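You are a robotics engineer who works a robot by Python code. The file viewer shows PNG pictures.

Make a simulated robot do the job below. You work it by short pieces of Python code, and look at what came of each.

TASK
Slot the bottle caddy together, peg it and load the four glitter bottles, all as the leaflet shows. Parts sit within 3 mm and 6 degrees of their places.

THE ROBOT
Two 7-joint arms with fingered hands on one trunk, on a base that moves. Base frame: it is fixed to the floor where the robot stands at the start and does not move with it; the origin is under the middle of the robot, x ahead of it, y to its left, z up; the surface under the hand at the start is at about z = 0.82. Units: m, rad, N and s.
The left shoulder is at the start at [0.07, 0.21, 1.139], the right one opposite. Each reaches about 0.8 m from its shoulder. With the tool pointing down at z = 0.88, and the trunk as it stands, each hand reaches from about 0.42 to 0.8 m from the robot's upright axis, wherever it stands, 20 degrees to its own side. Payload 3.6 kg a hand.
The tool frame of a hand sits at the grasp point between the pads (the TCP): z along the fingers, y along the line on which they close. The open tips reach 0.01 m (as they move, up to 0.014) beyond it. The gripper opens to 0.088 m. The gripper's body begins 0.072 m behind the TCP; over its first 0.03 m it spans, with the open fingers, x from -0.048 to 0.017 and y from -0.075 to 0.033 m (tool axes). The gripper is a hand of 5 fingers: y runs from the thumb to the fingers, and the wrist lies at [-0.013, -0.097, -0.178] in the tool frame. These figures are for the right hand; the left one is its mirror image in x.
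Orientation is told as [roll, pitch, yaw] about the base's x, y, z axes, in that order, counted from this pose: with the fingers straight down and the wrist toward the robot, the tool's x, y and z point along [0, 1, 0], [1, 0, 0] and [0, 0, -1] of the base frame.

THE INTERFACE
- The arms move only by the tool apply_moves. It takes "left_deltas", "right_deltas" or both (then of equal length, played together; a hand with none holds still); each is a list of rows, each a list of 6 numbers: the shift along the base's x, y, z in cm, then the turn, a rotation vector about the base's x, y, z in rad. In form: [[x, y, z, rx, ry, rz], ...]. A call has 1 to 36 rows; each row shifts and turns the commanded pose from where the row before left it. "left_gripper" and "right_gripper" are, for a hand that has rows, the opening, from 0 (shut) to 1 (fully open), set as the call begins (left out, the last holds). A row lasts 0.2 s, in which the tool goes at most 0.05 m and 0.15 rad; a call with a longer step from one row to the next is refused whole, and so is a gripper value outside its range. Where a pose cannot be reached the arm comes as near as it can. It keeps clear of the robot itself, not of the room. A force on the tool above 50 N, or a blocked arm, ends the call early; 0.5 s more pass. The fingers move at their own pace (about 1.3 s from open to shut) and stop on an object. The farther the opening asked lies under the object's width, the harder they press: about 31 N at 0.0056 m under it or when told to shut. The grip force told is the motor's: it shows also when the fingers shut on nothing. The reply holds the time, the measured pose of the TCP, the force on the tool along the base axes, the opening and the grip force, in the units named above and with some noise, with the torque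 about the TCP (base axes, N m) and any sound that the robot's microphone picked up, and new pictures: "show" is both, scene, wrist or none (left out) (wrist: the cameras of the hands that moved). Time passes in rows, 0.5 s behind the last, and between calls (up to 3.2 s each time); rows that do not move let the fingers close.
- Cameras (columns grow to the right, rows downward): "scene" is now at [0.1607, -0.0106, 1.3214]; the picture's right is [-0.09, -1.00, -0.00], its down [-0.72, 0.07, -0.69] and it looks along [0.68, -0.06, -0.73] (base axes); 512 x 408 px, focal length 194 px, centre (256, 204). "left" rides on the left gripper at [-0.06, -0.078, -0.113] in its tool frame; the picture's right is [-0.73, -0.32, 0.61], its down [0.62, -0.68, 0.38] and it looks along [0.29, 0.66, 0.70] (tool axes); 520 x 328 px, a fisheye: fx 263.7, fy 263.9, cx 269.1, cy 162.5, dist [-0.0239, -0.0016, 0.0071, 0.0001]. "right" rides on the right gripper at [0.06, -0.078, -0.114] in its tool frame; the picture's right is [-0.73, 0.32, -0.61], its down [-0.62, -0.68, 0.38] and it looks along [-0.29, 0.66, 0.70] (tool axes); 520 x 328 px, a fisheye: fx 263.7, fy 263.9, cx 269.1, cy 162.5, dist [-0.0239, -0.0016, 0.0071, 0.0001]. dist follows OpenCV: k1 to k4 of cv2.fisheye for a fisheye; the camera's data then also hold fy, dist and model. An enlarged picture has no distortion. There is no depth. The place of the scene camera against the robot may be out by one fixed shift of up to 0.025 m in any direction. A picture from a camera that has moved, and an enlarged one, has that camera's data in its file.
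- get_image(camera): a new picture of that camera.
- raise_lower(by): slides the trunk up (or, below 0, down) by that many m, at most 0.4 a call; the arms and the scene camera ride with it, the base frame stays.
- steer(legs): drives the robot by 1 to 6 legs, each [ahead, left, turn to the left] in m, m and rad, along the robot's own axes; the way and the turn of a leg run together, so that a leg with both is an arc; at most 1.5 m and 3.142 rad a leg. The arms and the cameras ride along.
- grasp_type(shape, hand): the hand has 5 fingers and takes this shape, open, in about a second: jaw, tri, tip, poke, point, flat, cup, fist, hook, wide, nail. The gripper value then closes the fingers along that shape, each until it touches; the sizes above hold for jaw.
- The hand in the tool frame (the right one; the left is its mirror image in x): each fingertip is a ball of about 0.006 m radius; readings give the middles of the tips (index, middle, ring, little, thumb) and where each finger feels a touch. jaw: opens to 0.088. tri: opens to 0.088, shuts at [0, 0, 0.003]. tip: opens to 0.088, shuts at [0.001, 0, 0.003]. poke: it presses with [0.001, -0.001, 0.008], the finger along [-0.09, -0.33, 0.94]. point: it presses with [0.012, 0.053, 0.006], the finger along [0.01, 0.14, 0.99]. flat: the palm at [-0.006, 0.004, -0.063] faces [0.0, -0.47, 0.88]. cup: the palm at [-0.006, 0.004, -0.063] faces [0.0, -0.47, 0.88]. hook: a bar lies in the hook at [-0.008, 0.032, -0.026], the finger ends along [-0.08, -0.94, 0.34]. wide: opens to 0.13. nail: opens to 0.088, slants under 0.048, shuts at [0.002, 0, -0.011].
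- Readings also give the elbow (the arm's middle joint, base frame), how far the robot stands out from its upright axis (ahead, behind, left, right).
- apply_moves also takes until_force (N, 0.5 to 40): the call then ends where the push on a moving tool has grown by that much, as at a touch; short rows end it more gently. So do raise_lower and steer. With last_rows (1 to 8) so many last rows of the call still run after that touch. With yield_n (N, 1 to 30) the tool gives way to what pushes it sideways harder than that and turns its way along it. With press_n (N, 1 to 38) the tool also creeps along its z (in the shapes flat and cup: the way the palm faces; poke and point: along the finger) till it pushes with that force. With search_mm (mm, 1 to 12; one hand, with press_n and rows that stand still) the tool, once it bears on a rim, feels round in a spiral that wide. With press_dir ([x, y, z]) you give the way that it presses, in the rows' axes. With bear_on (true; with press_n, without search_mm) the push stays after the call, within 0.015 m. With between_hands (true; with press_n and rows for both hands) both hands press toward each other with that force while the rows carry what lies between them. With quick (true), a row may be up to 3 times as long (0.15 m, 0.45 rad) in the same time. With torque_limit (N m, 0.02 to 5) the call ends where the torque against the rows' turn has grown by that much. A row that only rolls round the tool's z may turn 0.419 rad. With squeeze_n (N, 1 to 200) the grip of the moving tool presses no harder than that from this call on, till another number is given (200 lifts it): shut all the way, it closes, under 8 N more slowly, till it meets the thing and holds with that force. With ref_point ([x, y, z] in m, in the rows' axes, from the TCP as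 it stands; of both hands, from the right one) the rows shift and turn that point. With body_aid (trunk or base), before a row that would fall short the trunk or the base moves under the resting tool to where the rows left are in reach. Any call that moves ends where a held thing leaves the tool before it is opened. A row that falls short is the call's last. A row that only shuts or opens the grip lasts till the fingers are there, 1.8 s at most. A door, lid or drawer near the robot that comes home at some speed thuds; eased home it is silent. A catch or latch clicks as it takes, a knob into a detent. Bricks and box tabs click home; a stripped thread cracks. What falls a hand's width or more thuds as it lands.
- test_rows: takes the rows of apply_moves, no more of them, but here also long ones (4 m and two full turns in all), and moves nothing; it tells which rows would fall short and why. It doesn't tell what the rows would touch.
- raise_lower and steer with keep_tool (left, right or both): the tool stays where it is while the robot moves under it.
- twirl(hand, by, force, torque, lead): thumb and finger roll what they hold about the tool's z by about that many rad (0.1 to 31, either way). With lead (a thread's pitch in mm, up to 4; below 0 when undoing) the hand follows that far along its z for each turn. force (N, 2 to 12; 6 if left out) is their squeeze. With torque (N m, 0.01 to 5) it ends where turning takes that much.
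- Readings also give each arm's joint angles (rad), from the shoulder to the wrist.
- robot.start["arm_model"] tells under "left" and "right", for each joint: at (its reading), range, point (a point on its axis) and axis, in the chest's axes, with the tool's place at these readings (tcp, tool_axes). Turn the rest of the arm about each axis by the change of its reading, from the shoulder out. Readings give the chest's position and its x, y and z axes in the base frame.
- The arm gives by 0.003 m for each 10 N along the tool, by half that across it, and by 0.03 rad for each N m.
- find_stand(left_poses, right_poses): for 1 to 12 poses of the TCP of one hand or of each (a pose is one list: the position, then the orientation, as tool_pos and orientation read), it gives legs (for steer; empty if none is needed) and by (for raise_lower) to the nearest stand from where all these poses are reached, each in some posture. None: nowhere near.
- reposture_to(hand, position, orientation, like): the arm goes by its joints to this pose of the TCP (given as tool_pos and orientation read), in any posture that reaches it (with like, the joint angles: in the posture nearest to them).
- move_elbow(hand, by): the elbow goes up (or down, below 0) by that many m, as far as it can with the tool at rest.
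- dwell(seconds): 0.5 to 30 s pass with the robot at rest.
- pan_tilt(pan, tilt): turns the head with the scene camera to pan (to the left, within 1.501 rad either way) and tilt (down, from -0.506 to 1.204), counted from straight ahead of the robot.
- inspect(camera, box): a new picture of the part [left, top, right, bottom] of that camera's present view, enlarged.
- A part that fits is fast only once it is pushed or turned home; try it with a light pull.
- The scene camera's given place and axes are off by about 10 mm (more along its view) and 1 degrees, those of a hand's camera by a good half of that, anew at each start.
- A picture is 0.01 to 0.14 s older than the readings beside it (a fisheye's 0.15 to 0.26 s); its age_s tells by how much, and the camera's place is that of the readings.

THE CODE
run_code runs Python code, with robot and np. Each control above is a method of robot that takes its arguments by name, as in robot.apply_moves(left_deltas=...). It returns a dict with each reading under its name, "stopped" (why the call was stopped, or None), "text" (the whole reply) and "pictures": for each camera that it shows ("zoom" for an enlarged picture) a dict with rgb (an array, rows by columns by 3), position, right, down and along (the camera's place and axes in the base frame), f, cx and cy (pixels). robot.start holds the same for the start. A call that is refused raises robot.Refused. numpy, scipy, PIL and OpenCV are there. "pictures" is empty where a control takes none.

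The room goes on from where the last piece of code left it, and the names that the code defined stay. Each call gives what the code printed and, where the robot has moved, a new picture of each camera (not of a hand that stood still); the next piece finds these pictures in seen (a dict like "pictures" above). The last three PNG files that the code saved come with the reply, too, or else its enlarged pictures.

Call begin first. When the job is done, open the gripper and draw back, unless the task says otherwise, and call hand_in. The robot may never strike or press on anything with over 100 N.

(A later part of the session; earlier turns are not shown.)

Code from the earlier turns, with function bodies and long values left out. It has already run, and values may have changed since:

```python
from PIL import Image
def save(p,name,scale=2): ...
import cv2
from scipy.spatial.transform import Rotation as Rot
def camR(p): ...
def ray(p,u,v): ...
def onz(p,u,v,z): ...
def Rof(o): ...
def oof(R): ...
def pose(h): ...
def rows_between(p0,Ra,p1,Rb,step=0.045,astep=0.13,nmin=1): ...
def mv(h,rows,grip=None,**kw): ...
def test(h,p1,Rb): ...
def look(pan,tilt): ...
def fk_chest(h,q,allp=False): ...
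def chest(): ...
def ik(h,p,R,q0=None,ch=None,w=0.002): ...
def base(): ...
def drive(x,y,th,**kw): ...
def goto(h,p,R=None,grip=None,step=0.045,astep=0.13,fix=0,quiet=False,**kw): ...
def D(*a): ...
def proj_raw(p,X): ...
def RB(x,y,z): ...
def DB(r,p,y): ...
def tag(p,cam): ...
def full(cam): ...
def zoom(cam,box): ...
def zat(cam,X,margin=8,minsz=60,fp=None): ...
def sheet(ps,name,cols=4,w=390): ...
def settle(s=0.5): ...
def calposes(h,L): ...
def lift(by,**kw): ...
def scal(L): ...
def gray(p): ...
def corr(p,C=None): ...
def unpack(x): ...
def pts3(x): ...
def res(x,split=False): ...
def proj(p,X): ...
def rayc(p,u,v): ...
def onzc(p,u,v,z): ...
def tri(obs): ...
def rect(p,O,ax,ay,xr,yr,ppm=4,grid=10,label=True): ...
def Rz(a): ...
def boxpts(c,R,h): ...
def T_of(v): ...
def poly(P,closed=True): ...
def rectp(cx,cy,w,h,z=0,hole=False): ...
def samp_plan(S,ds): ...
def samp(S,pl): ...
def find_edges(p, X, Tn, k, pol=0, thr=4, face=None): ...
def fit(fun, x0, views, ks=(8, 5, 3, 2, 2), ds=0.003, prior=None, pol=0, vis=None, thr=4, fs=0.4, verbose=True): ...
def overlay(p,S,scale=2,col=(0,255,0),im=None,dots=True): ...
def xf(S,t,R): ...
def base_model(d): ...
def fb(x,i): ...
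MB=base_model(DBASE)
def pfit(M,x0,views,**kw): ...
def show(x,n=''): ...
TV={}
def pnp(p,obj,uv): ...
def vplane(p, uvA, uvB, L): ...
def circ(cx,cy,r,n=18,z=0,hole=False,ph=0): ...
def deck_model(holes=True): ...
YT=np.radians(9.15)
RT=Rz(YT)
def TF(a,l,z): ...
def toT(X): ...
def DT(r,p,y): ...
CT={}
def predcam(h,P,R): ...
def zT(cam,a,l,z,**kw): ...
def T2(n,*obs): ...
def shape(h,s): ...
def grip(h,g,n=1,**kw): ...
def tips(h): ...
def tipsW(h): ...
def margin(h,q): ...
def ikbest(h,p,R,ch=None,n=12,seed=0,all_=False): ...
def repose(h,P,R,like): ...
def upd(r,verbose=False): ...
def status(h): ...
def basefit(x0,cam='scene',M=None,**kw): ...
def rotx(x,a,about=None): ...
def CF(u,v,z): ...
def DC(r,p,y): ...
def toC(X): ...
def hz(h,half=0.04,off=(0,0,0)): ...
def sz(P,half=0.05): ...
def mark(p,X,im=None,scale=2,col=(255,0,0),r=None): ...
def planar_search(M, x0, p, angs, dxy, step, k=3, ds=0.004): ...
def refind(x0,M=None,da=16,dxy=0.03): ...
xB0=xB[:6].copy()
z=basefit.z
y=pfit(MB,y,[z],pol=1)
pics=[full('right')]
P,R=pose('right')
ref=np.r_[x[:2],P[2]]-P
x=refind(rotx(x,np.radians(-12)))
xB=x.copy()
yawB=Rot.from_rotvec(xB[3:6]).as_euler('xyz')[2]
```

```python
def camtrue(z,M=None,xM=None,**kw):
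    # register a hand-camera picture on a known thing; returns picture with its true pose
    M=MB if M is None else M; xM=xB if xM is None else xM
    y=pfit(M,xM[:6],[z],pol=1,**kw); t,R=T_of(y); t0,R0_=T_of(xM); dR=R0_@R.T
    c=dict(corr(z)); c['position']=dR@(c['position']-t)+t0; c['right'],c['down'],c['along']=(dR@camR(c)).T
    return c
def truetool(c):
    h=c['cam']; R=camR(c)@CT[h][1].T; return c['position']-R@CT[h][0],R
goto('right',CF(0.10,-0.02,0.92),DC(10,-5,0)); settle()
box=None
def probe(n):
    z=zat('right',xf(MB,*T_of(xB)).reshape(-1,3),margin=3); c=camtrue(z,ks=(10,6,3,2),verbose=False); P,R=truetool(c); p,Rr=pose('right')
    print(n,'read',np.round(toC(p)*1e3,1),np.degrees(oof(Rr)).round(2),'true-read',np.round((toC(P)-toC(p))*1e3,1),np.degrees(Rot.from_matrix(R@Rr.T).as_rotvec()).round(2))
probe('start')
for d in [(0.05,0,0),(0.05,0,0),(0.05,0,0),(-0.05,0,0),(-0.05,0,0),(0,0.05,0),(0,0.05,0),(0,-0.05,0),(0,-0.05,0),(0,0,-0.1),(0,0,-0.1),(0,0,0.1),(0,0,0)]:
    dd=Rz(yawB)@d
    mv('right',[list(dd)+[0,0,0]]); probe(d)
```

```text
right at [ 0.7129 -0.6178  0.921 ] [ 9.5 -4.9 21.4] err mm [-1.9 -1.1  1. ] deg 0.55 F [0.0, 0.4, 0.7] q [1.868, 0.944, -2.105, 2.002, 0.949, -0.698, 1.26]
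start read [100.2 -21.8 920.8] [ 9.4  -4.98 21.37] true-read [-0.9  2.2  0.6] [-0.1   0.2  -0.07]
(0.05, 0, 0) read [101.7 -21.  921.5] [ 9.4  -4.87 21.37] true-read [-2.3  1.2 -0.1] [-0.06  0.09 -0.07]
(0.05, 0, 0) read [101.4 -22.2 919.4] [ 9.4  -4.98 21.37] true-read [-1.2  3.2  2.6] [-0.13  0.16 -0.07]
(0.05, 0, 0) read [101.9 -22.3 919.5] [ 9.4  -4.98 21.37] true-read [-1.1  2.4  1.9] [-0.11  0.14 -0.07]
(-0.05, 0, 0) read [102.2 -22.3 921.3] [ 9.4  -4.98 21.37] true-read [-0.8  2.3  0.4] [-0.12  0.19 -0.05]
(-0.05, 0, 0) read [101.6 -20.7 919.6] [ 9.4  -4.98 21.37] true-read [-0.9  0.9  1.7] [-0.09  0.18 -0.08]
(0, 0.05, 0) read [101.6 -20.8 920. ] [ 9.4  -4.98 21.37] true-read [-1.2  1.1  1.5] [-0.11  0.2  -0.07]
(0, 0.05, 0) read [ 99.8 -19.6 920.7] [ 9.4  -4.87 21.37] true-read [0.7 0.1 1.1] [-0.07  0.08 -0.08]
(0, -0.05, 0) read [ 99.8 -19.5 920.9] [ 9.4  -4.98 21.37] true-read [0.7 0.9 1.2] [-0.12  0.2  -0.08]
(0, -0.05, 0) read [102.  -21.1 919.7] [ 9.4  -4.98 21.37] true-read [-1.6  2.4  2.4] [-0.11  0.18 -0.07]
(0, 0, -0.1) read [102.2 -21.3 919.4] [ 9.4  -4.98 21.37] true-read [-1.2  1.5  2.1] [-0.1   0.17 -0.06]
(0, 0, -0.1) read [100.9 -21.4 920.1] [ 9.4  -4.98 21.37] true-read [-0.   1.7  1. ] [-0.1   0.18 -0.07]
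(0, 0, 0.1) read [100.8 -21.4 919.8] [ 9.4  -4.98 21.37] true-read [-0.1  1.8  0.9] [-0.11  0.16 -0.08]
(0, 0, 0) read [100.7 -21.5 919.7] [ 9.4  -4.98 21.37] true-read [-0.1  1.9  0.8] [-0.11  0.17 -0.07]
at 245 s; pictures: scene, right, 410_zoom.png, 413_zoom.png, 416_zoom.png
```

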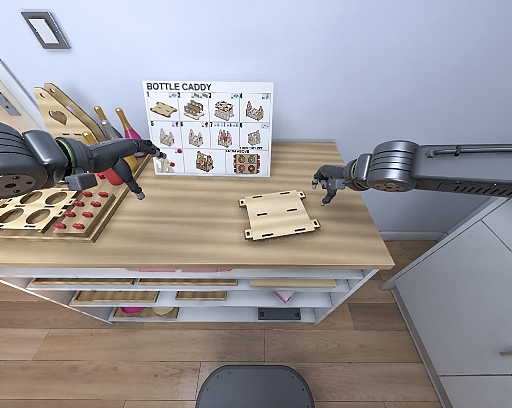

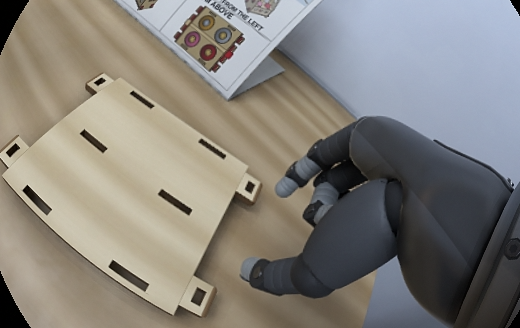

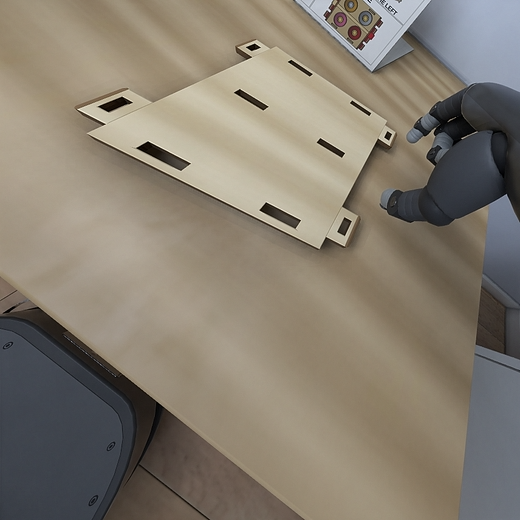

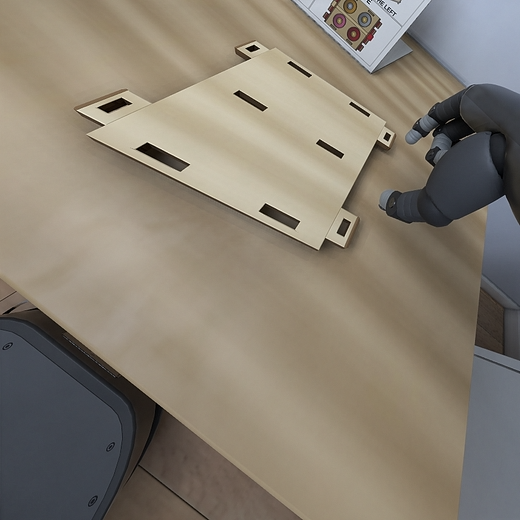

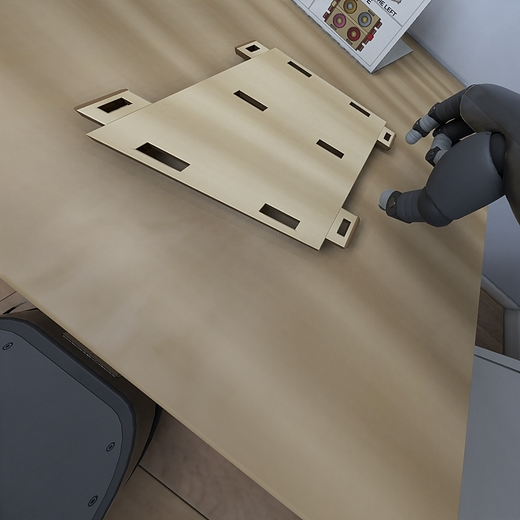

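```python
def probe(n):
    z=zat('right',xf(MB,*T_of(xB)).reshape(-1,3)[8:],margin=3); c=camtrue(z,ks=(10,6,3,2),verbose=False); P,R=truetool(c); p,Rr=pose('right')
    print(n,'true',np.round(toC(P)*1e3,2),np.degrees(oof(R)).round(2),'read',np.round(toC(p)*1e3,1))
settle(1);probe('start')
for d in [(0.05,0,0),(0.05,0,0),(-0.05,0,0),(-0.05,0,0),(0,0.05,0),(0,0.05,0),(0,-0.05,0),(0,-0.05,0),(0,0,-0.1),(0,0,0.1),(0.2,0,0),(0,0.2,0),(0,0,-1),(0,0,1)]:
    dd=Rz(yawB)@d
    mv('right',[list(dd)+[0,0,0]]); settle(1.0); probe(d)
settle(3);probe('wait')
Image.new('RGB',(8,8)).save('a.png')
```

```text
start true [100.65 -19.55 920.54] [ 9.36 -4.78 21.3 ] read [100.8 -21.4 919.7]
(0.05, 0, 0) true [101.03 -19.63 921.18] [ 9.37 -4.77 21.31] read [101.2 -21.4 920.4]
(0.05, 0, 0) true [101.8  -19.69 920.62] [ 9.36 -4.78 21.3 ] read [102.1 -22.  919.1]
(-0.05, 0, 0) true [101.78 -19.68 920.63] [ 9.35 -4.78 21.31] read [102.1 -22.  919.1]
(-0.05, 0, 0) true [100.54 -19.41 921.03] [ 9.35 -4.79 21.31] read [101.7 -20.9 919.6]
(0, 0.05, 0) true [100.56 -19.41 921.02] [ 9.35 -4.79 21.31] read [101.7 -20.9 919.6]
(0, 0.05, 0) true [100.5  -18.35 920.4 ] [ 9.35 -4.78 21.31] read [101.7 -20.  919.6]
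(0, -0.05, 0) true [100.53 -18.34 920.4 ] [ 9.35 -4.78 21.3 ] read [101.8 -19.9 919.6]
(0, -0.05, 0) true [100.11 -19.23 920.8 ] [ 9.35 -4.78 21.3 ] read [101.5 -20.6 921.4]
(0, 0, -0.1) true [100.31 -19.2  919.78] [ 9.35 -4.78 21.3 ] read [100.8 -20.  919. ]
(0, 0, 0.1) true [100.32 -19.19 919.81] [ 9.35 -4.78 21.3 ] read [100.6 -19.9 919.3]
(0.2, 0, 0) true [102.47 -19.57 920.83] [ 9.36 -4.77 21.3 ] read [102.9 -21.7 920. ]
(0, 0.2, 0) true [102.58 -17.52 920.22] [ 9.36 -4.77 21.31] read [103.1 -18.7 919.8]
(0, 0, -1) true [102.35 -17.38 910.77] [ 9.35 -4.79 21.3 ] read [102.6 -19.  909.8]
(0, 0, 1) true [102.82 -17.55 920.63] [ 9.35 -4.79 21.31] read [103.9 -19.9 920. ]
wait true [102.83 -17.52 920.67] [ 9.35 -4.78 21.3 ] read [103.9 -19.9 920. ]
at 269 s; pictures: scene, a.png
```

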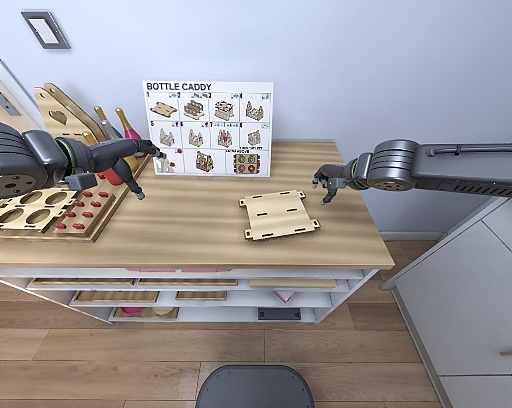

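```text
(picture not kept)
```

```python
goto('right',RB(0.5,-0.24,1.02),DB(15,-15,15)); shape('right','tri')
look(-0.3,0.55); cpos=corr(full('scene'))['position']
P=RB(0.55,-0.12,1.10)
xa=cpos-P; xa/=np.linalg.norm(xa)
def frame_x(xa,a):
    y=np.cross([0,0,-1.],xa); y/=np.linalg.norm(y); z=np.cross(xa,y); R=np.c_[xa,y,z]; return R@Rot.from_rotvec([np.radians(a),0,0]).as_matrix()
for a in(0,-20,-40,-60):
    R=frame_x(xa,a); print(a,np.degrees(oof(R)).round(),test('right',P,R)['text'][:120])
```

```text
right at [ 0.6886 -0.7017  1.0211] [ 15.4 -15.   25. ] err mm [-1.1  0.2  1.1] deg 0.37 F [-0.4, 0.1, -0.2] q [2.103, 1.386, -2.08, 2.142, 1.368, -0.618, 0.682]
0 [32.  0. 88.] right hand would fall short: row 10 (row 10: joint 5, 6 at its end (1 is at the shoulder); short by 0.014 m and 0.122 ra
-20 [ 33. -17.  77.] every row is in reach
right fingertips at the last pose, as now bent (base frame): [[0.723, -0.526, 1.116], [0.734, -0.5
-40 [ 39. -33.  64.] every row is in reach
right fingertips at the last pose, as now bent (base frame): [[0.731, -0.534, 1.129], [0.742, -0.5
-60 [ 51. -48.  46.] every row is in reach
right fingertips at the last pose, as now bent (base frame): [[0.737, -0.547, 1.139], [0.748, -0.5
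at 272 s; pictures: scene, right
```

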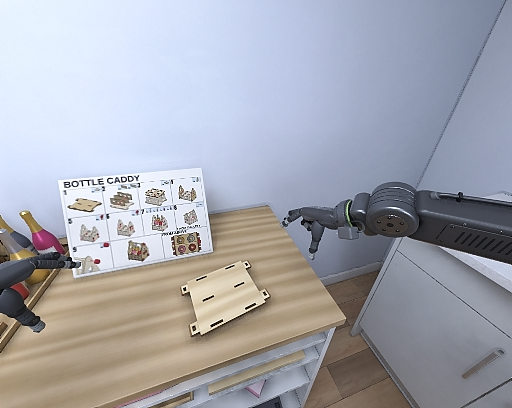

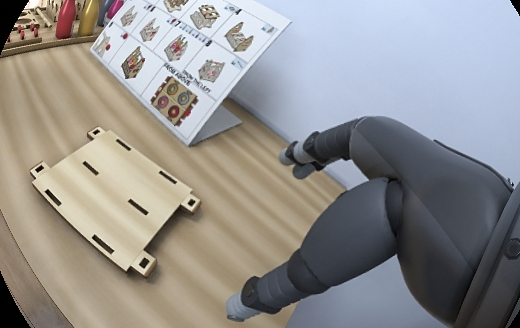

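```python
R=frame_x(xa,-40); goto('right',P,R)
def side(h='right',yr=(-110,70),zr=(-150,20),ppm=4):
    settle(); p,R=pose(h)
    z=zat('scene',np.array([p+R@[0,a*1e-3,b*1e-3] for a in yr for b in zr]),margin=2)
    im=rect(z,p,R[:,1],-R[:,2],yr,(-zr[1],-zr[0]),ppm)
    for t in tips(h): cv2.circle(im,(int((t[1]*1e3-yr[0])*ppm),int((t[2]*1e3-zr[0])*ppm)),6*ppm,(255,0,0),1)
    return im
ims=[]
grip('right',0.2); ims.append(side())
shape('right','tip'); grip('right',0.27); ims.append(side())
save(np.hstack(ims),'a.png',1)
shape('right','nail'); grip('right',0.27); a=side()
shape('right','poke'); b=side(); print(tips('right'))
save(np.hstack([a,b]),'b.png',1)
```

```text
right at [ 0.7209 -0.5741  1.0994] [ 38.8 -33.5  64.3] err mm [ 3.3  0.9 -0.6] deg 0.32 F [0.9, 0.1, -0.2] q [1.487, 0.864, -1.358, 1.354, 2.754, -1.044, -0.74]
[[ 0.0016  0.0007  0.0029]
 [-0.0084 -0.0028 -0.0387]
 [-0.0206 -0.0059 -0.0462]
 [-0.0309 -0.007  -0.0522]
 [ 0.0063 -0.0022 -0.0331]]
at 287 s; pictures: scene, right, a.png, b.png
```

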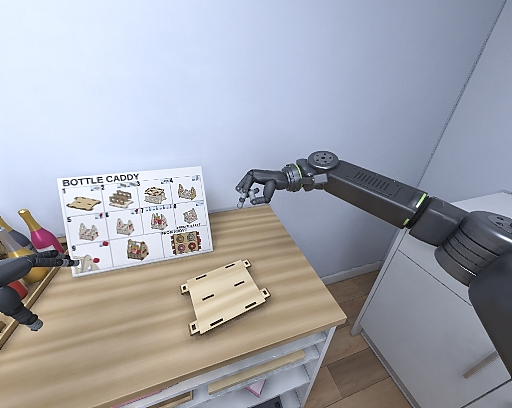

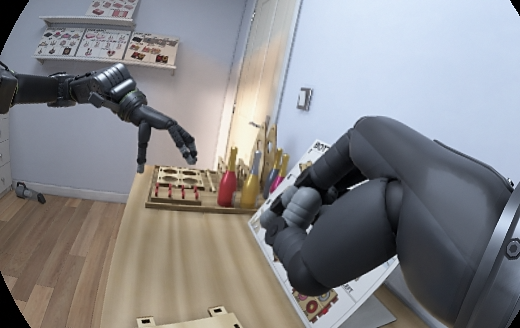

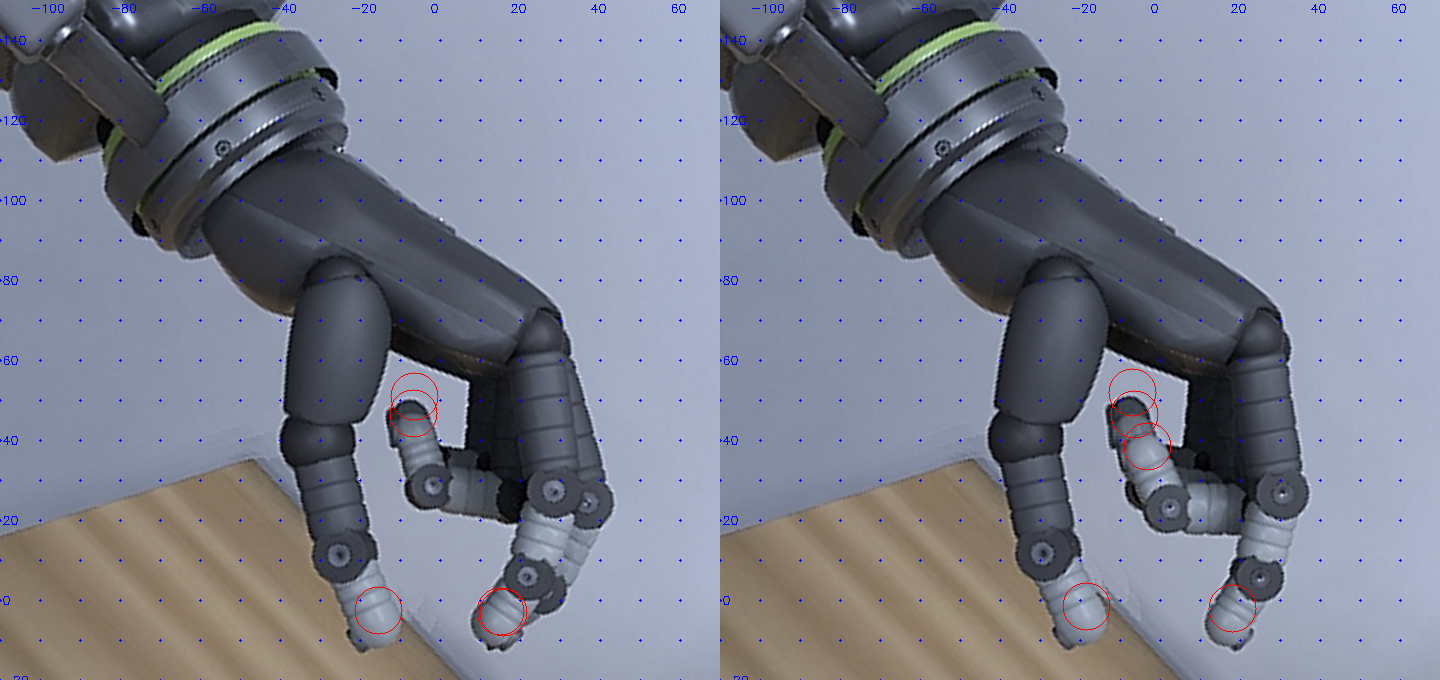

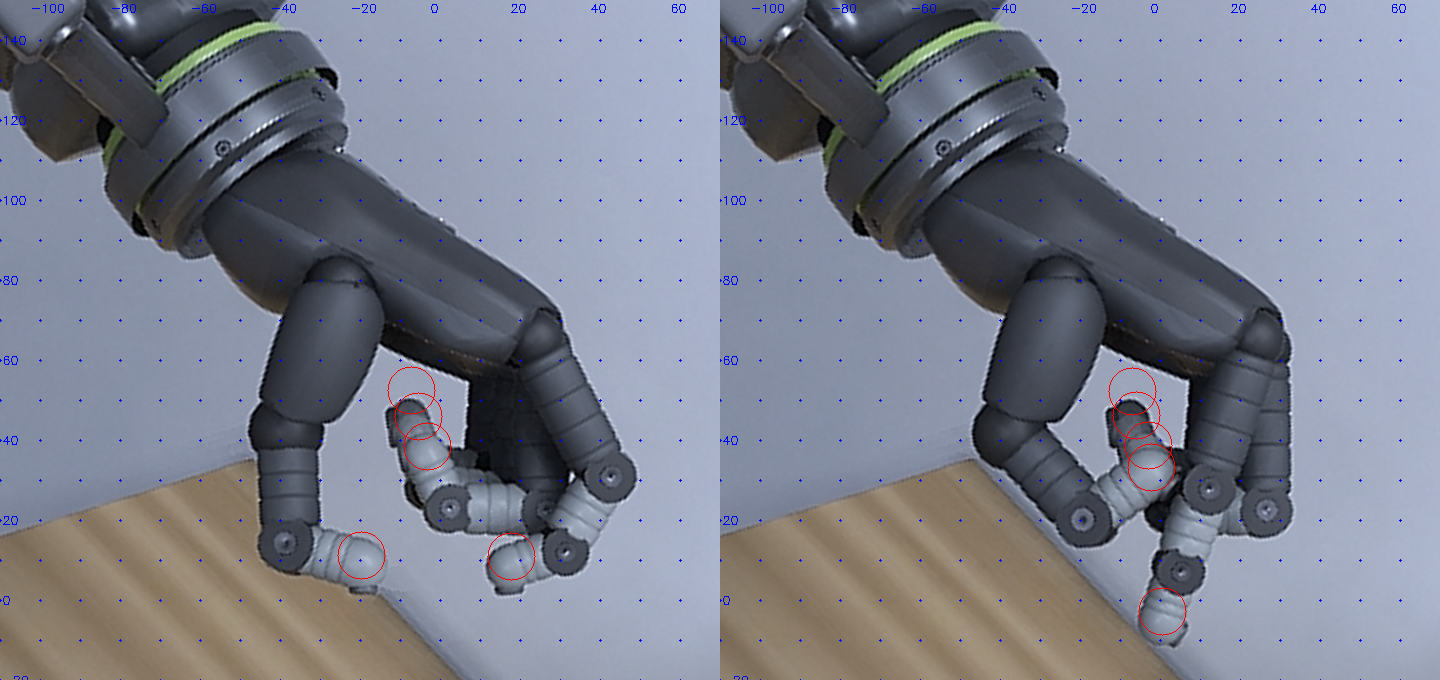

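```python
class Part:
    def __init__(s,outer,holes,z0,z1,skip=None,extra=None):
        s.outer=np.array(outer,float)*1e-3; s.holes=[np.array(h,float)*1e-3 for h in holes]; s.z0,s.z1=z0*1e-3,z1*1e-3
        S=[]
        for z in(s.z1,s.z0):
            for P in [s.outer]+s.holes: S.append(poly(np.c_[P,np.full(len(P),z)]))
        S=np.concatenate(S)
        if skip: S=S[[not skip(m) for m in S.mean(1)*1e3]]
        s.S=S if extra is None else np.concatenate([S,extra]); s._m=None
    def mask(s):
        if s._m is None:
            s.lo=s.outer.min(0)-0.002; s.res=0.0001; sz=((s.outer.max(0)+0.002-s.lo)/s.res).astype(int)
            m=np.zeros(sz[::-1],np.uint8); cv2.fillPoly(m,[np.round((s.outer-s.lo)/s.res).astype(np.int32)],1)
            for h in s.holes: cv2.fillPoly(m,[np.round((h-s.lo)/s.res).astype(np.int32)],0)
            s._m=cv2.erode(m,np.ones((5,5),np.uint8))
        return s._m
    def hides(s,x,X,C):
        t,R=T_of(x); m=s.mask(); A=(X-t)@R; B=(C-t)@R; d=B-A
        lo=np.r_[s.outer.min(0),s.z0+2e-4]; hi=np.r_[s.outer.max(0),s.z1-2e-4]
        d=np.where(abs(d)<1e-9,1e-9,d); t1=(lo-A)/d; t2=(hi-A)/d
        ta=np.maximum(np.minimum(t1,t2).max(1),0); tb=np.minimum(np.maximum(t1,t2).min(1),1); hit=np.zeros(len(X),bool); ok=tb>ta
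        for f in np.linspace(0,1,12):
            Q=A+d*(ta+f*(tb-ta))[:,None]; ij=((Q[:,:2]-s.lo)/s.res).round().astype(int)
            ij[:,0]=np.clip(ij[:,0],0,m.shape[1]-1); ij[:,1]=np.clip(ij[:,1],0,m.shape[0]-1); hit|=ok&(m[ij[:,1],ij[:,0]]>0)
        return hit
def R2(cx,cy,w,h): return [(cx-w/2,cy-h/2),(cx-w/2,cy+h/2),(cx+w/2,cy+h/2),(cx+w/2,cy-h/2)]
def sym(half,cx=0,top=None):
    half=[tuple(h) for h in half]; return [(cx+x,y) for x,y in half]+[(cx-x,y) for x,y in half[::-1] if x!=0]
def wall_part(hearts=True,hp=None,H=70,tb=6,tt=6):
    hp=[18.7,14.5,33.5,18,41.5,15.5,49,8,51.5,48.5] if hp is None else hp
    half=[(30,0),(30,-tb),(60,-tb),(60,0),(85,0),(85,H),(60,H),(60,H+tt),(30,H+tt),(30,H)]
    hh=[(0,hp[0]),hp[1:3],hp[3:5],hp[5:7],hp[7:9],(0,hp[9])]
    return Part(sym(half),[sym(hh,c) for c in(-50,0,50)] if hearts else [],-3,3,skip=lambda m:(m[1]<-tb+0.1 or m[1]>H+tt-0.1))
def visfun(parts):
    # parts: function x -> list of (Part,pose)
    def v(x,i,p,X):
        ok=np.ones(len(X),bool)
        for P,y in parts(x): ok&=~P.hides(y,X,np.array(p['position']))
        return ok
    return v
def pv(t,R): return np.r_[t,Rot.from_matrix(R).as_rotvec()]
def dpose(x0,d):
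    t,R=T_of(x0); return pv(t+d[:3],Rot.from_rotvec(d[3:6]).as_matrix()@R)
RV=np.array([[1,0,0],[0,0,1.],[0,-1,0]]).T   # plate x along u, plate y up, plate z toward the front
RVT=Rz(YT-np.pi/2)@RV
WH=wall_part(); WP=wall_part(False)
xW=[pv(TF(a+0.003,0.0191,0.8315),RVT) for a in(0.1533,0.195,0.236)]
WPs=[WH,WP,WH]
views=[TV['A_wall'],TV['B_wall'],TV['B_rod']]
rail=Part(R2(0,0,122,24),[],-4,4); xrail=pv(TF(0.147,0.0195,0.835),RVT)
vis=visfun(lambda x:[(WH,dpose(xW[0],x)),(rail,xrail)])
x=fit(lambda x,i:xf(wall_part(hp=x[6:16],H=x[16]).S,*T_of(dpose(xW[0],x))),np.r_[np.zeros(6),[18.7,14.5,33.5,18,41.5,15.5,49,8,51.5,48.5],70],views,ks=(3,2,2,2),ds=0.002,vis=vis)
print(x); xW[0]=dpose(xW[0],x); HPW=x[6:16]; WH=wall_part(hp=HPW,H=x[16])
def ov(p,items,scale=2,occ=None,im=None,col=(0,255,0)):
    if im is None: im=cv2.resize(p['rgb'],None,fx=scale,fy=scale,interpolation=cv2.INTER_CUBIC)
    c=corr(p)
    for P,y in items:
        S=xf(P.S,*T_of(y)); X,_=samp(S,samp_plan(S,0.0015)); ok=(X-c['position'])@c['along']>0.01
        for Q,w in items+(occ or []): ok&=~Q.hides(w,X,np.array(c['position']))
        for u,v in proj(c,X[ok])*scale:
            if 0<=u<im.shape[1] and 0<=v<im.shape[0]: cv2.circle(im,(int(u),int(v)),1,col,-1)
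    return im
save(ov(TV['B_wall'],[(WH,xW[0])]),'a.png',1)
```

```text
fit: ['scene 419/722 in 368 med 0.21', 'scene 451/722 in 430 med 0.18', 'scene 463/722 in 448 med 0.15']
[-0.0016  0.0002  0.0014  0.004   0.0074  0.0014 18.3578 14.9526 33.2082 17.9716 40.5594 15.0133 47.943   7.4865 51.1084 47.9608 69.5949]
at 287 s; pictures: a.png
```

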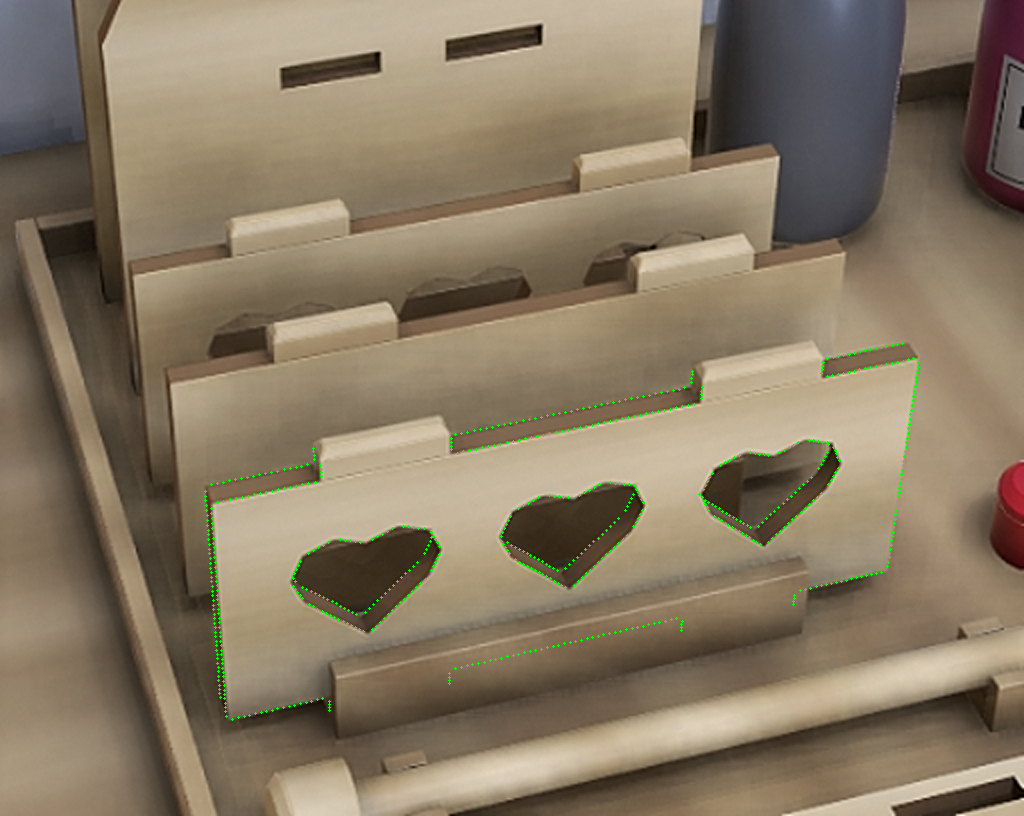

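```python
HPW=np.array([18.6,15,33.4,18,40.8,15,48.2,7.5,51.3,48.2]); WH=wall_part(hp=HPW); WPs=[WH,WP,WH]
def partfit(P,x0,views,occ=(),ks=(5,3,2,2),ds=0.002,sig=None,**kw):
    pr=(lambda d:d/np.array(sig)) if sig is not None else None
    d=fit(lambda d,i:xf(P.S,*T_of(dpose(x0,d))),np.zeros(6),views,ks=ks,ds=ds,vis=visfun(lambda d:[(P,dpose(x0,d))]+list(occ)),prior=pr,**kw)
    return dpose(x0,d)
def showT(x,n='',Rref=None):
    t,R=T_of(x); Rref=RVT if Rref is None else Rref
    print(n,np.round(toT(t)*1e3,1),'rot(a,l,z) deg',np.degrees(Rot.from_matrix(R@Rref.T).as_rotvec()@RT).round(2))
for i in range(3):
    xW[i]=partfit(WPs[i],dpose(xW[i],np.r_[0,0,0.001*(i>0),0,0,0]),views,occ=[(WPs[j],xW[j]) for j in range(i)]+[(rail,xrail)],ks=(3,2,2),sig=[.003]*3+[.01]*3); showT(xW[i])
EP0=np.array([116,21.5,239,10,250.5,95,228,6.4,129,23,152.5,28,162,26.5,172,19.5,179,9.5,181,176,26.6,6.5])
def end_part(e=EP0,low=16.5):
    half=[(80,0),(80,e[0]),(e[1],e[2]),(e[3],e[4])]
    hh=[(0,e[8]),e[9:11],e[11:13],e[13:15],e[15:17],e[17:19],(0,e[19])]
    a=np.arange(12)*np.pi/6
    return Part(sym(half),[R2(s*22,e[5],e[20],e[21]) for s in(-1,1)]+[R2(s*58,low,e[20],9.5) for s in(-1,1)]+[np.c_[e[7]*np.cos(a),e[6]+e[7]*np.sin(a)],sym(hh)],-3,3)
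EN=end_part()
xE=[dpose(pv(TF(0.2885,0.0185,0.824),RVT),np.r_[0,0,0,RT@[0,-0.021,0]]),pv(TF(0.328,0.019,0.824),RVT)]
ev=[TV['A_end'],TV['B_end'],TV['A_wall'],TV['B_wall']]; occW=[(WPs[j],xW[j]) for j in range(3)]
xE[0]=partfit(EN,xE[0],ev,occ=occW,sig=[.003]*3+[.02]*3); showT(xE[0])
x=fit(lambda x,i:xf(end_part(x[6:]).S,*T_of(dpose(xE[0],x))),np.r_[np.zeros(6),EP0],ev,ks=(3,2,2),ds=0.002,vis=visfun(lambda x:[(EN,dpose(xE[0],x))]+occW),prior=lambda x:np.r_[(x[6+5]-95)*100,(x[6:]-EP0)*0.1])
print(x[6:].round(1)); EP=x[6:]; xE[0]=dpose(xE[0],x); EN=end_part(EP); showT(xE[0])
xE[1]=partfit(EN,xE[1],ev,occ=occW+[(EN,xE[0])],sig=[.003]*3+[.02]*3); showT(xE[1])
save(ov(TV['B_end'],[(EN,xE[0]),(EN,xE[1])]+occW),'a.png',1)
def park(h,z=1.17,y=0.25,x=0.47):
    s=1 if h=='left' else -1
    return goto(h,RB(x,s*y,z),DB(-s*10,-20,-s*15))
shape('right','tri'); park('right'); park('left'); look(0,0.8)
p=TF(-0.46,0.15,0); drive(p[0],p[1],YT)
```

```text
fit: ['scene 498/728 in 451 med 0.23', 'scene 473/728 in 448 med 0.18', 'scene 485/728 in 465 med 0.16']
 [155.   19.5 832.6] rot(a,l,z) deg [0.26 0.12 0.05]
fit: ['scene 185/410 in 141 med 0.47', 'scene 219/410 in 186 med 0.25', 'scene 221/410 in 195 med 0.21']
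 [197.3  19.  832.1] rot(a,l,z) deg [ 0.04  0.18 -0.13]
fit: ['scene 224/733 in 183 med 0.25', 'scene 291/733 in 250 med 0.27', 'scene 145/733 in 134 med 0.23']
 [239.7  19.1 832.6] rot(a,l,z) deg [ 0.16 -0.44  0.01]
fit: ['scene 664/1200 in 528 med 0.36', 'scene 646/1200 in 443 med 0.39', 'scene 280/1200 in 217 med 0.38', 'scene 259/1200 in 187 med 0.33']
 [287.4  18.5 825. ] rot(a,l,z) deg [-0.22 -1.2  -0.42]
fit: ['scene 462/1200 in 439 med 0.12', 'scene 512/1200 in 443 med 0.13', 'scene 244/1200 in 230 med 0.14', 'scene 246/1200 in 184 med 0.21']
[113.8  21.7 237.    9.9 248.8  95.  226.8   6.8 128.2  23.5 151.6  28.1 160.7  26.5 170.8  19.4 178.1   9.  179.9 175.4  26.5   6.6]
 [285.1  18.8 825.2] rot(a,l,z) deg [ 0.01  0.13 -0.28]
fit: ['scene 494/1200 in 481 med 0.16', 'scene 374/1200 in 336 med 0.17', 'scene 110/1200 in 106 med 0.17', 'scene 95/1200 in 69 med 0.37']
 [326.1  18.9 825.7] rot(a,l,z) deg [ 0.02  0.13 -0.16]
right at [ 0.6612 -0.7184  1.1699] [  9.9 -19.8  25.3] err mm [-0.8 -1.3 -0.1] deg 0.23 F [-0.1, 0.6, 0.2] q [1.984, 1.398, -1.41, 2.138, 1.566, -1.066, 0.62]
left at [ 0.572  -0.2273  1.1708] [-10.  -19.8  -4.8] err mm [-1.  -2.2  0.8] deg 0.25 F [-0.4, -0.5, 0.0] q [1.503, 1.346, -0.887, 2.159, 1.497, -1.166, 0.642]
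base [0.1044 0.2706 0.156 ] asked [0.1069 0.2766 0.1597]
at 297 s; pictures: scene, right, left, a.png
```

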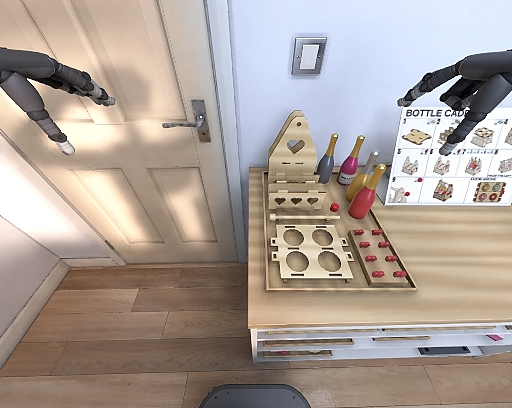

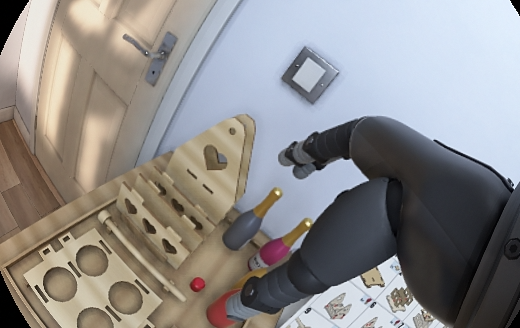

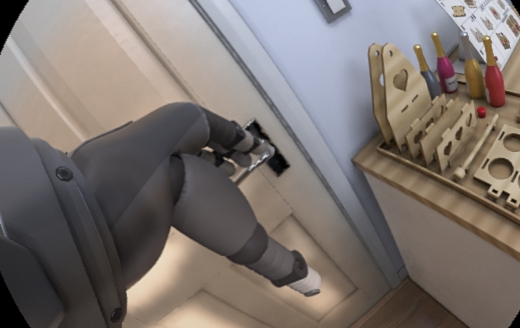

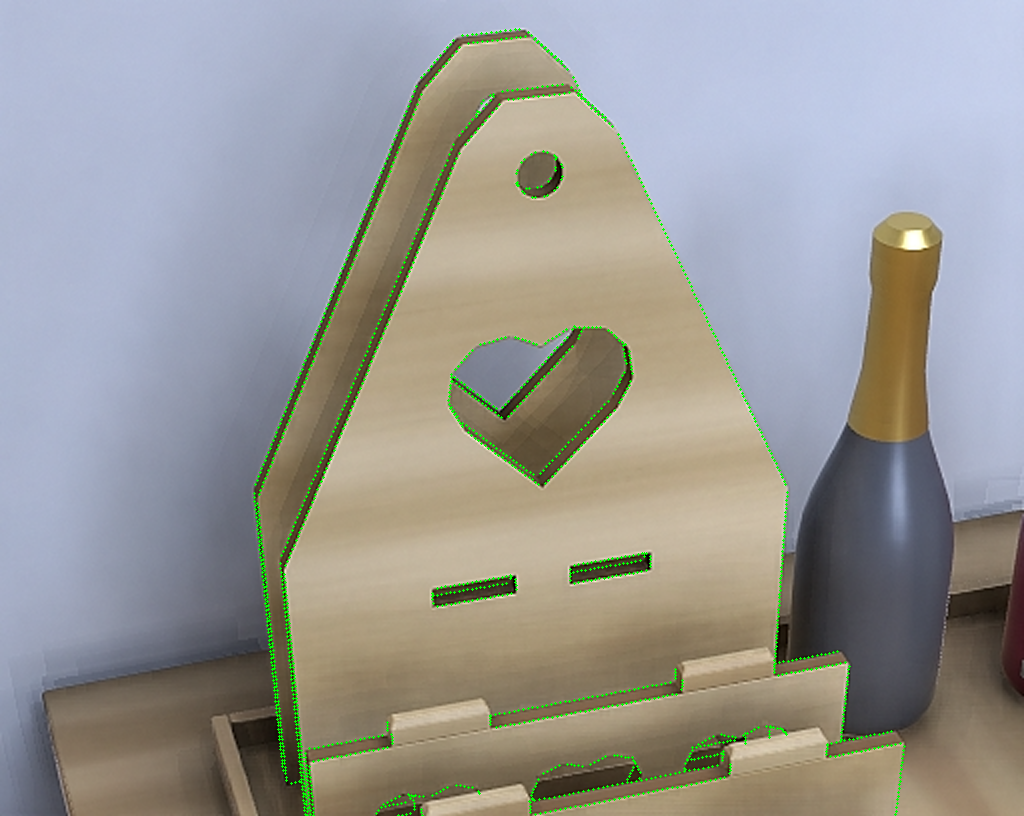

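```python
CMD={}
def regcam(z,items,flat=(),occ=(),ks=(8,5,3,2),sig=(0.003,0.01),verbose=True,ds=0.002):
    # true pose of a hand camera from known things (items: Parts with poses; flat: (segments,pose))
    c=corr(z); C=np.array(c['position'])
    S=np.concatenate([xf(P.S,*T_of(y)) for P,y in items]+[xf(M,*T_of(y)) for M,y in flat])
    def tr(d,X): return (X-C)@Rot.from_rotvec(d[3:6]).as_matrix().T+C+d[:3]
    def inv(d,X): return (X-C-d[:3])@Rot.from_rotvec(d[3:6]).as_matrix()+C
    def vis(d,i,p,X):
        ok=np.ones(len(X),bool); Xw=inv(d,X); Cw=inv(d,C[None])[0]
        for P,y in list(items)+list(occ): ok&=~P.hides(y,Xw,Cw)
        return ok&nothand(p,X)
    d=fit(lambda d,i:tr(d,S),np.zeros(6),[c],ks=ks,ds=ds,vis=vis,prior=lambda d:d/np.r_[[sig[0]]*3,[sig[1]]*3],verbose=verbose)
    q=dict(c); q['position']=inv(d,C[None])[0]; q['right'],q['down'],q['along']=(Rot.from_rotvec(d[3:6]).as_matrix().T@camR(c)).T
    return q
def nothand(p,X):
    if 'hm' not in p:
        a=cv2.GaussianBlur(p['rgb'].astype(np.float32),(0,0),1.5); g=(a[...,2]>a[...,0]*0.93)&(a.max(2)<150)&(a.max(2)-a.min(2)<0.33*a.max(2))
        g=cv2.morphologyEx(g.astype(np.uint8),cv2.MORPH_OPEN,np.ones((7,7),np.uint8)); p['hm']=cv2.dilate(g,np.ones((5,5),np.uint8))>0
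    uv=proj(p,X); uv=np.nan_to_num(uv).clip(-1e4,1e4).astype(int); H,W=p['hm'].shape
    return ~p['hm'][uv[:,1].clip(0,H-1),uv[:,0].clip(0,W-1)]
def step(h,dp,rv=(0,0,0),n=None,**kw):
    dp=np.array(dp,float); rv=np.array(rv,float)
    n=n or int(max(1,np.ceil(np.linalg.norm(dp)/0.03),np.ceil(np.linalg.norm(rv)/0.1)))
    return mv(h,[list(dp*100/n)+list(rv/n)]*n,**kw)
def rvec(Ra,Rb): return Rot.from_matrix(Rb@Ra.T).as_rotvec()
def pts_of(items): return np.concatenate([xf(P.S,*T_of(y)).reshape(-1,3) for P,y in items])
G=TF(0.155,0.022,0.8975)
goto('right',TF(0.10,0.022,1.05),DT(0,0,0),grip=0.22)
goto('right',G+[0,0,0.04],DT(0,0,0)); settle(0.6)
z=zat('right',boxpts(G+[0,0,-0.02],RT,[0.05,0.09,0.04]),margin=3)
rackitems=lambda idx,e=(0,1):[(WPs[j],xW[j]) for j in idx]+[(EN,xE[j]) for j in e]
c=regcam(z,rackitems([0,1,2]),occ=[(rail,xrail)]); P,R=truetool(c); print(toT(P),np.degrees(rvec(DT(0,0,0),R)))
save(mark(c,P+tips('right')[[0,1,4]]@R.T,ov(c,rackitems([0,1,2])),r=0.006),'a.png',1)
```

```text
right at [0.678  0.2384 1.0519] [-0.2 -0.1  9.2] err mm [-2.1 -0.9  1.9] deg 0.27 F [0.7, -0.7, 0.3] q [2.03, 0.681, -1.855, 1.836, 1.306, -1.227, 1.218]
right at [0.7363 0.2496 0.9364] [0.1 0.  9.1] err mm [ 1.9  1.6 -1.1] deg 0.12 F [0.6, -1.2, -0.5] q [1.794, 0.574, -1.957, 1.611, 1.124, -1.002, 1.239]
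fit: ['right 924/4272 in 814 med 0.20']
[0.1586 0.0238 0.9377] [0.131  0.1693 0.0338]
at 301 s; pictures: scene, right, a.png
```

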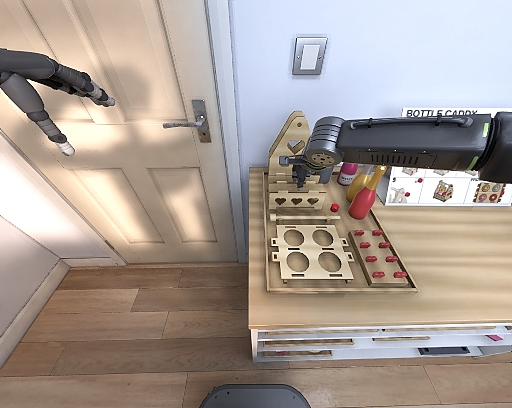

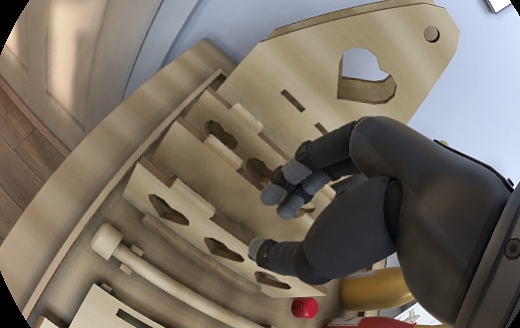

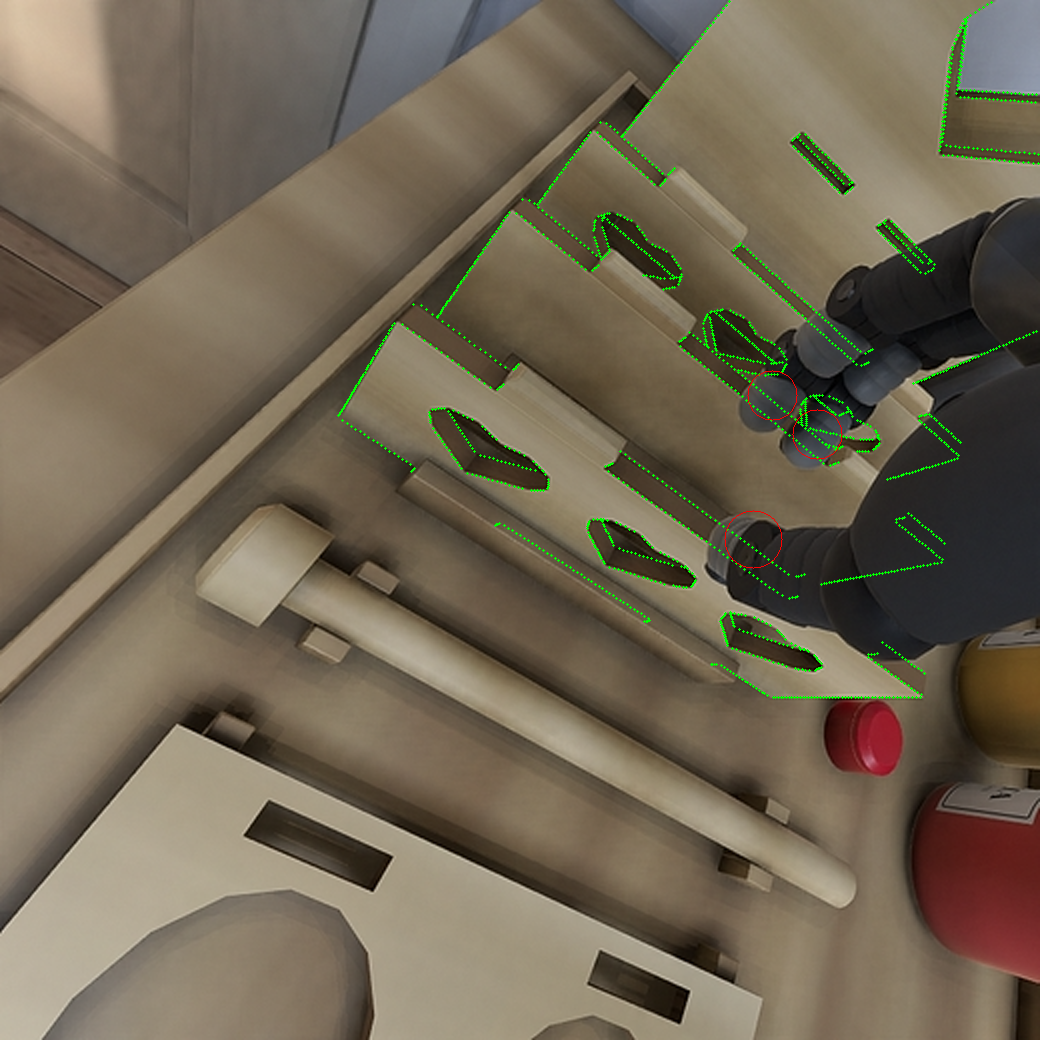

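```python
DEL={'right':np.array([0,-0.0013,0.0025]),'left':np.zeros(3)}
G=TF(0.1563,0.022,0.8955)
step('right',(G-P)*[1,1,0]); step('right',[0,0,G[2]-P[2]+0.02]); step('right',[0,0,-0.02],n=5,until_force=4); settle(0.6)
z=zat('right',boxpts(G+[0,0,-0.02],RT,[0.04,0.09,0.04]),margin=3)
c=regcam(z,rackitems([0,1,2]),occ=[(rail,xrail)]); P,R=truetool(c); print(toT(P),np.degrees(rvec(DT(0,0,0),R))); status('right')
a=ov(c,rackitems([0,1,2]))
grip('right',0.0,squeeze_n=20); settle(0.6); status('right'); print(np.round(tips('right')*1e3,1))
z=zat('right',boxpts(G+[0,0,-0.02],RT,[0.04,0.09,0.04]),margin=3)
sheet([a,z],'a.png',2,800)
```

```text
fit: ['right 761/4269 in 660 med 0.18']
[0.156  0.0219 0.8952] [0.1404 0.2734 0.0833]
right pos [0.7348 0.2473 0.8941] ori [0.1 0.  9.1] F [0.04, 0.02, 0.09] T [-0.01, 0.02, 0.01] gap 0.0199 grip 0.1 touch None
right pos [0.7351 0.247  0.894 ] ori [ 0.  -0.1  9. ] F [0.57, -0.04, 0.1] T [-0.04, -0.02, -0.1] gap 0.0005 grip 20.3 touch [[0.0114, 0.0007, 0.0039], [-0.0092, 0.0021, 0.0034], None, None, [0.0009, -0.0048, 0.0025]]
[[ 12.1   4.4   2.6]
 [ -9.6   5.3   3. ]
 [-21.   -5.8 -53.9]
 [-30.9  -5.  -58.7]
 [ -0.2  -7.3   1.8]]
at 307 s; pictures: scene, right, a.png
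```

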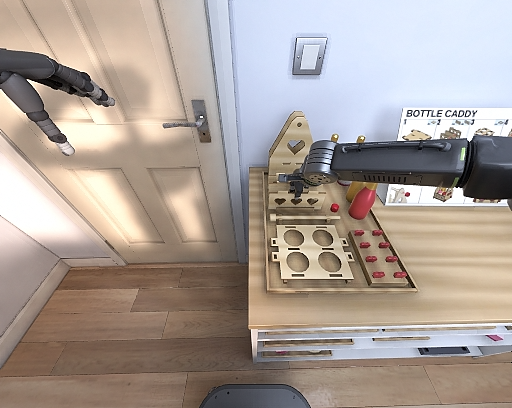

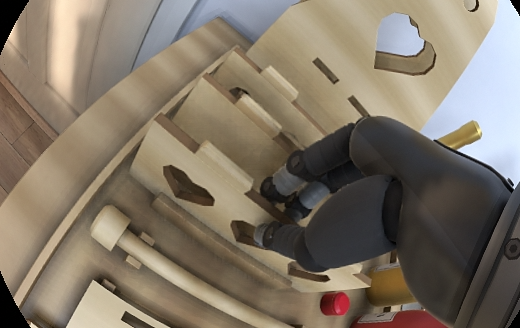

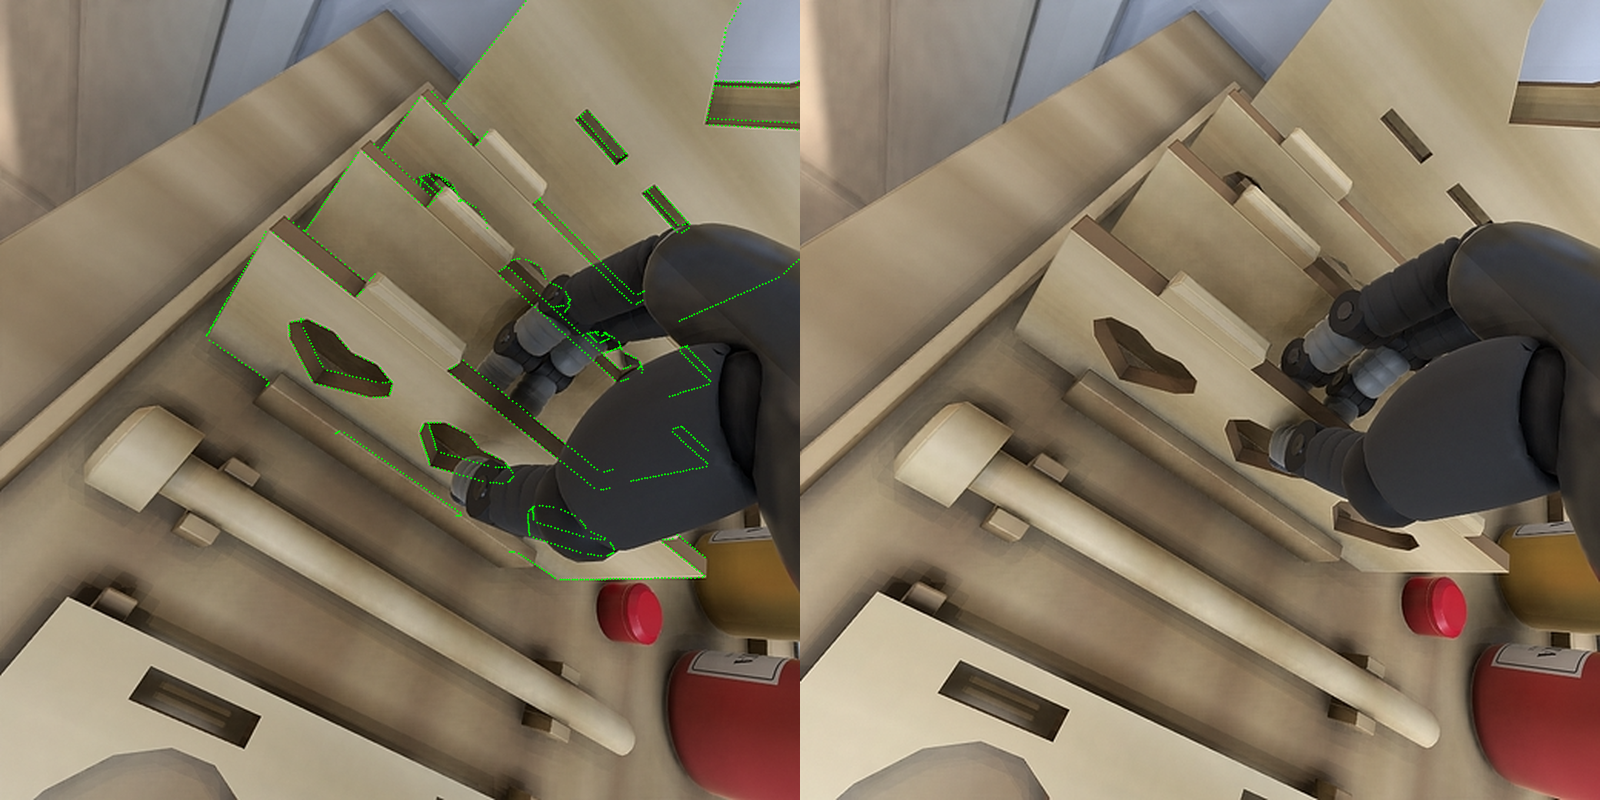

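```python
step('right',[0,0,0.03],n=10,until_force=6); status('right')
step('right',[0,0,0.07],n=4); settle(0.8); status('right'); print(np.round(tips('right')[[0,1,4]]*1e3,1))
x0=dpose(xW[0],np.r_[0,0,0.10,0,0,0])
zs=zat('scene',pts_of([(WH,x0)]),margin=8); zh=zat('right',pts_of([(WH,x0)]),margin=8)
sheet([ov(zs,[(WH,x0)]),ov(zh,[(WH,x0)])],'a.png',2,800)
```

```text
right pos [0.7338 0.2477 0.924 ] ori [0.1 0.  9.1] F [0.2, 0.1, -0.2] T [-0.03, -0.01, 0.01] gap 0.001 grip 19.8 touch [[0.008, 0.0019, 0.0035], [-0.0094, 0.0016, 0.0032], None, None, [-0.0001, -0.0039, 0.0029]]
right pos [0.7353 0.2471 0.9934] ori [0.1 0.  9.1] F [-0.08, 0.13, -0.24] T [0.03, 0.02, 0.04] gap 0.0017 grip 20.0 touch [[-0.0005, 0.006, 0.0027], [-0.005, 0.0054, 0.0031], None, None, [-0.0019, -0.0043, 0.0024]]
[[ 1.4  5.   2.7]
 [-7.1  4.6  2.4]
 [-1.7 -7.   1.9]]
at 311 s; pictures: scene, right, a.png
```

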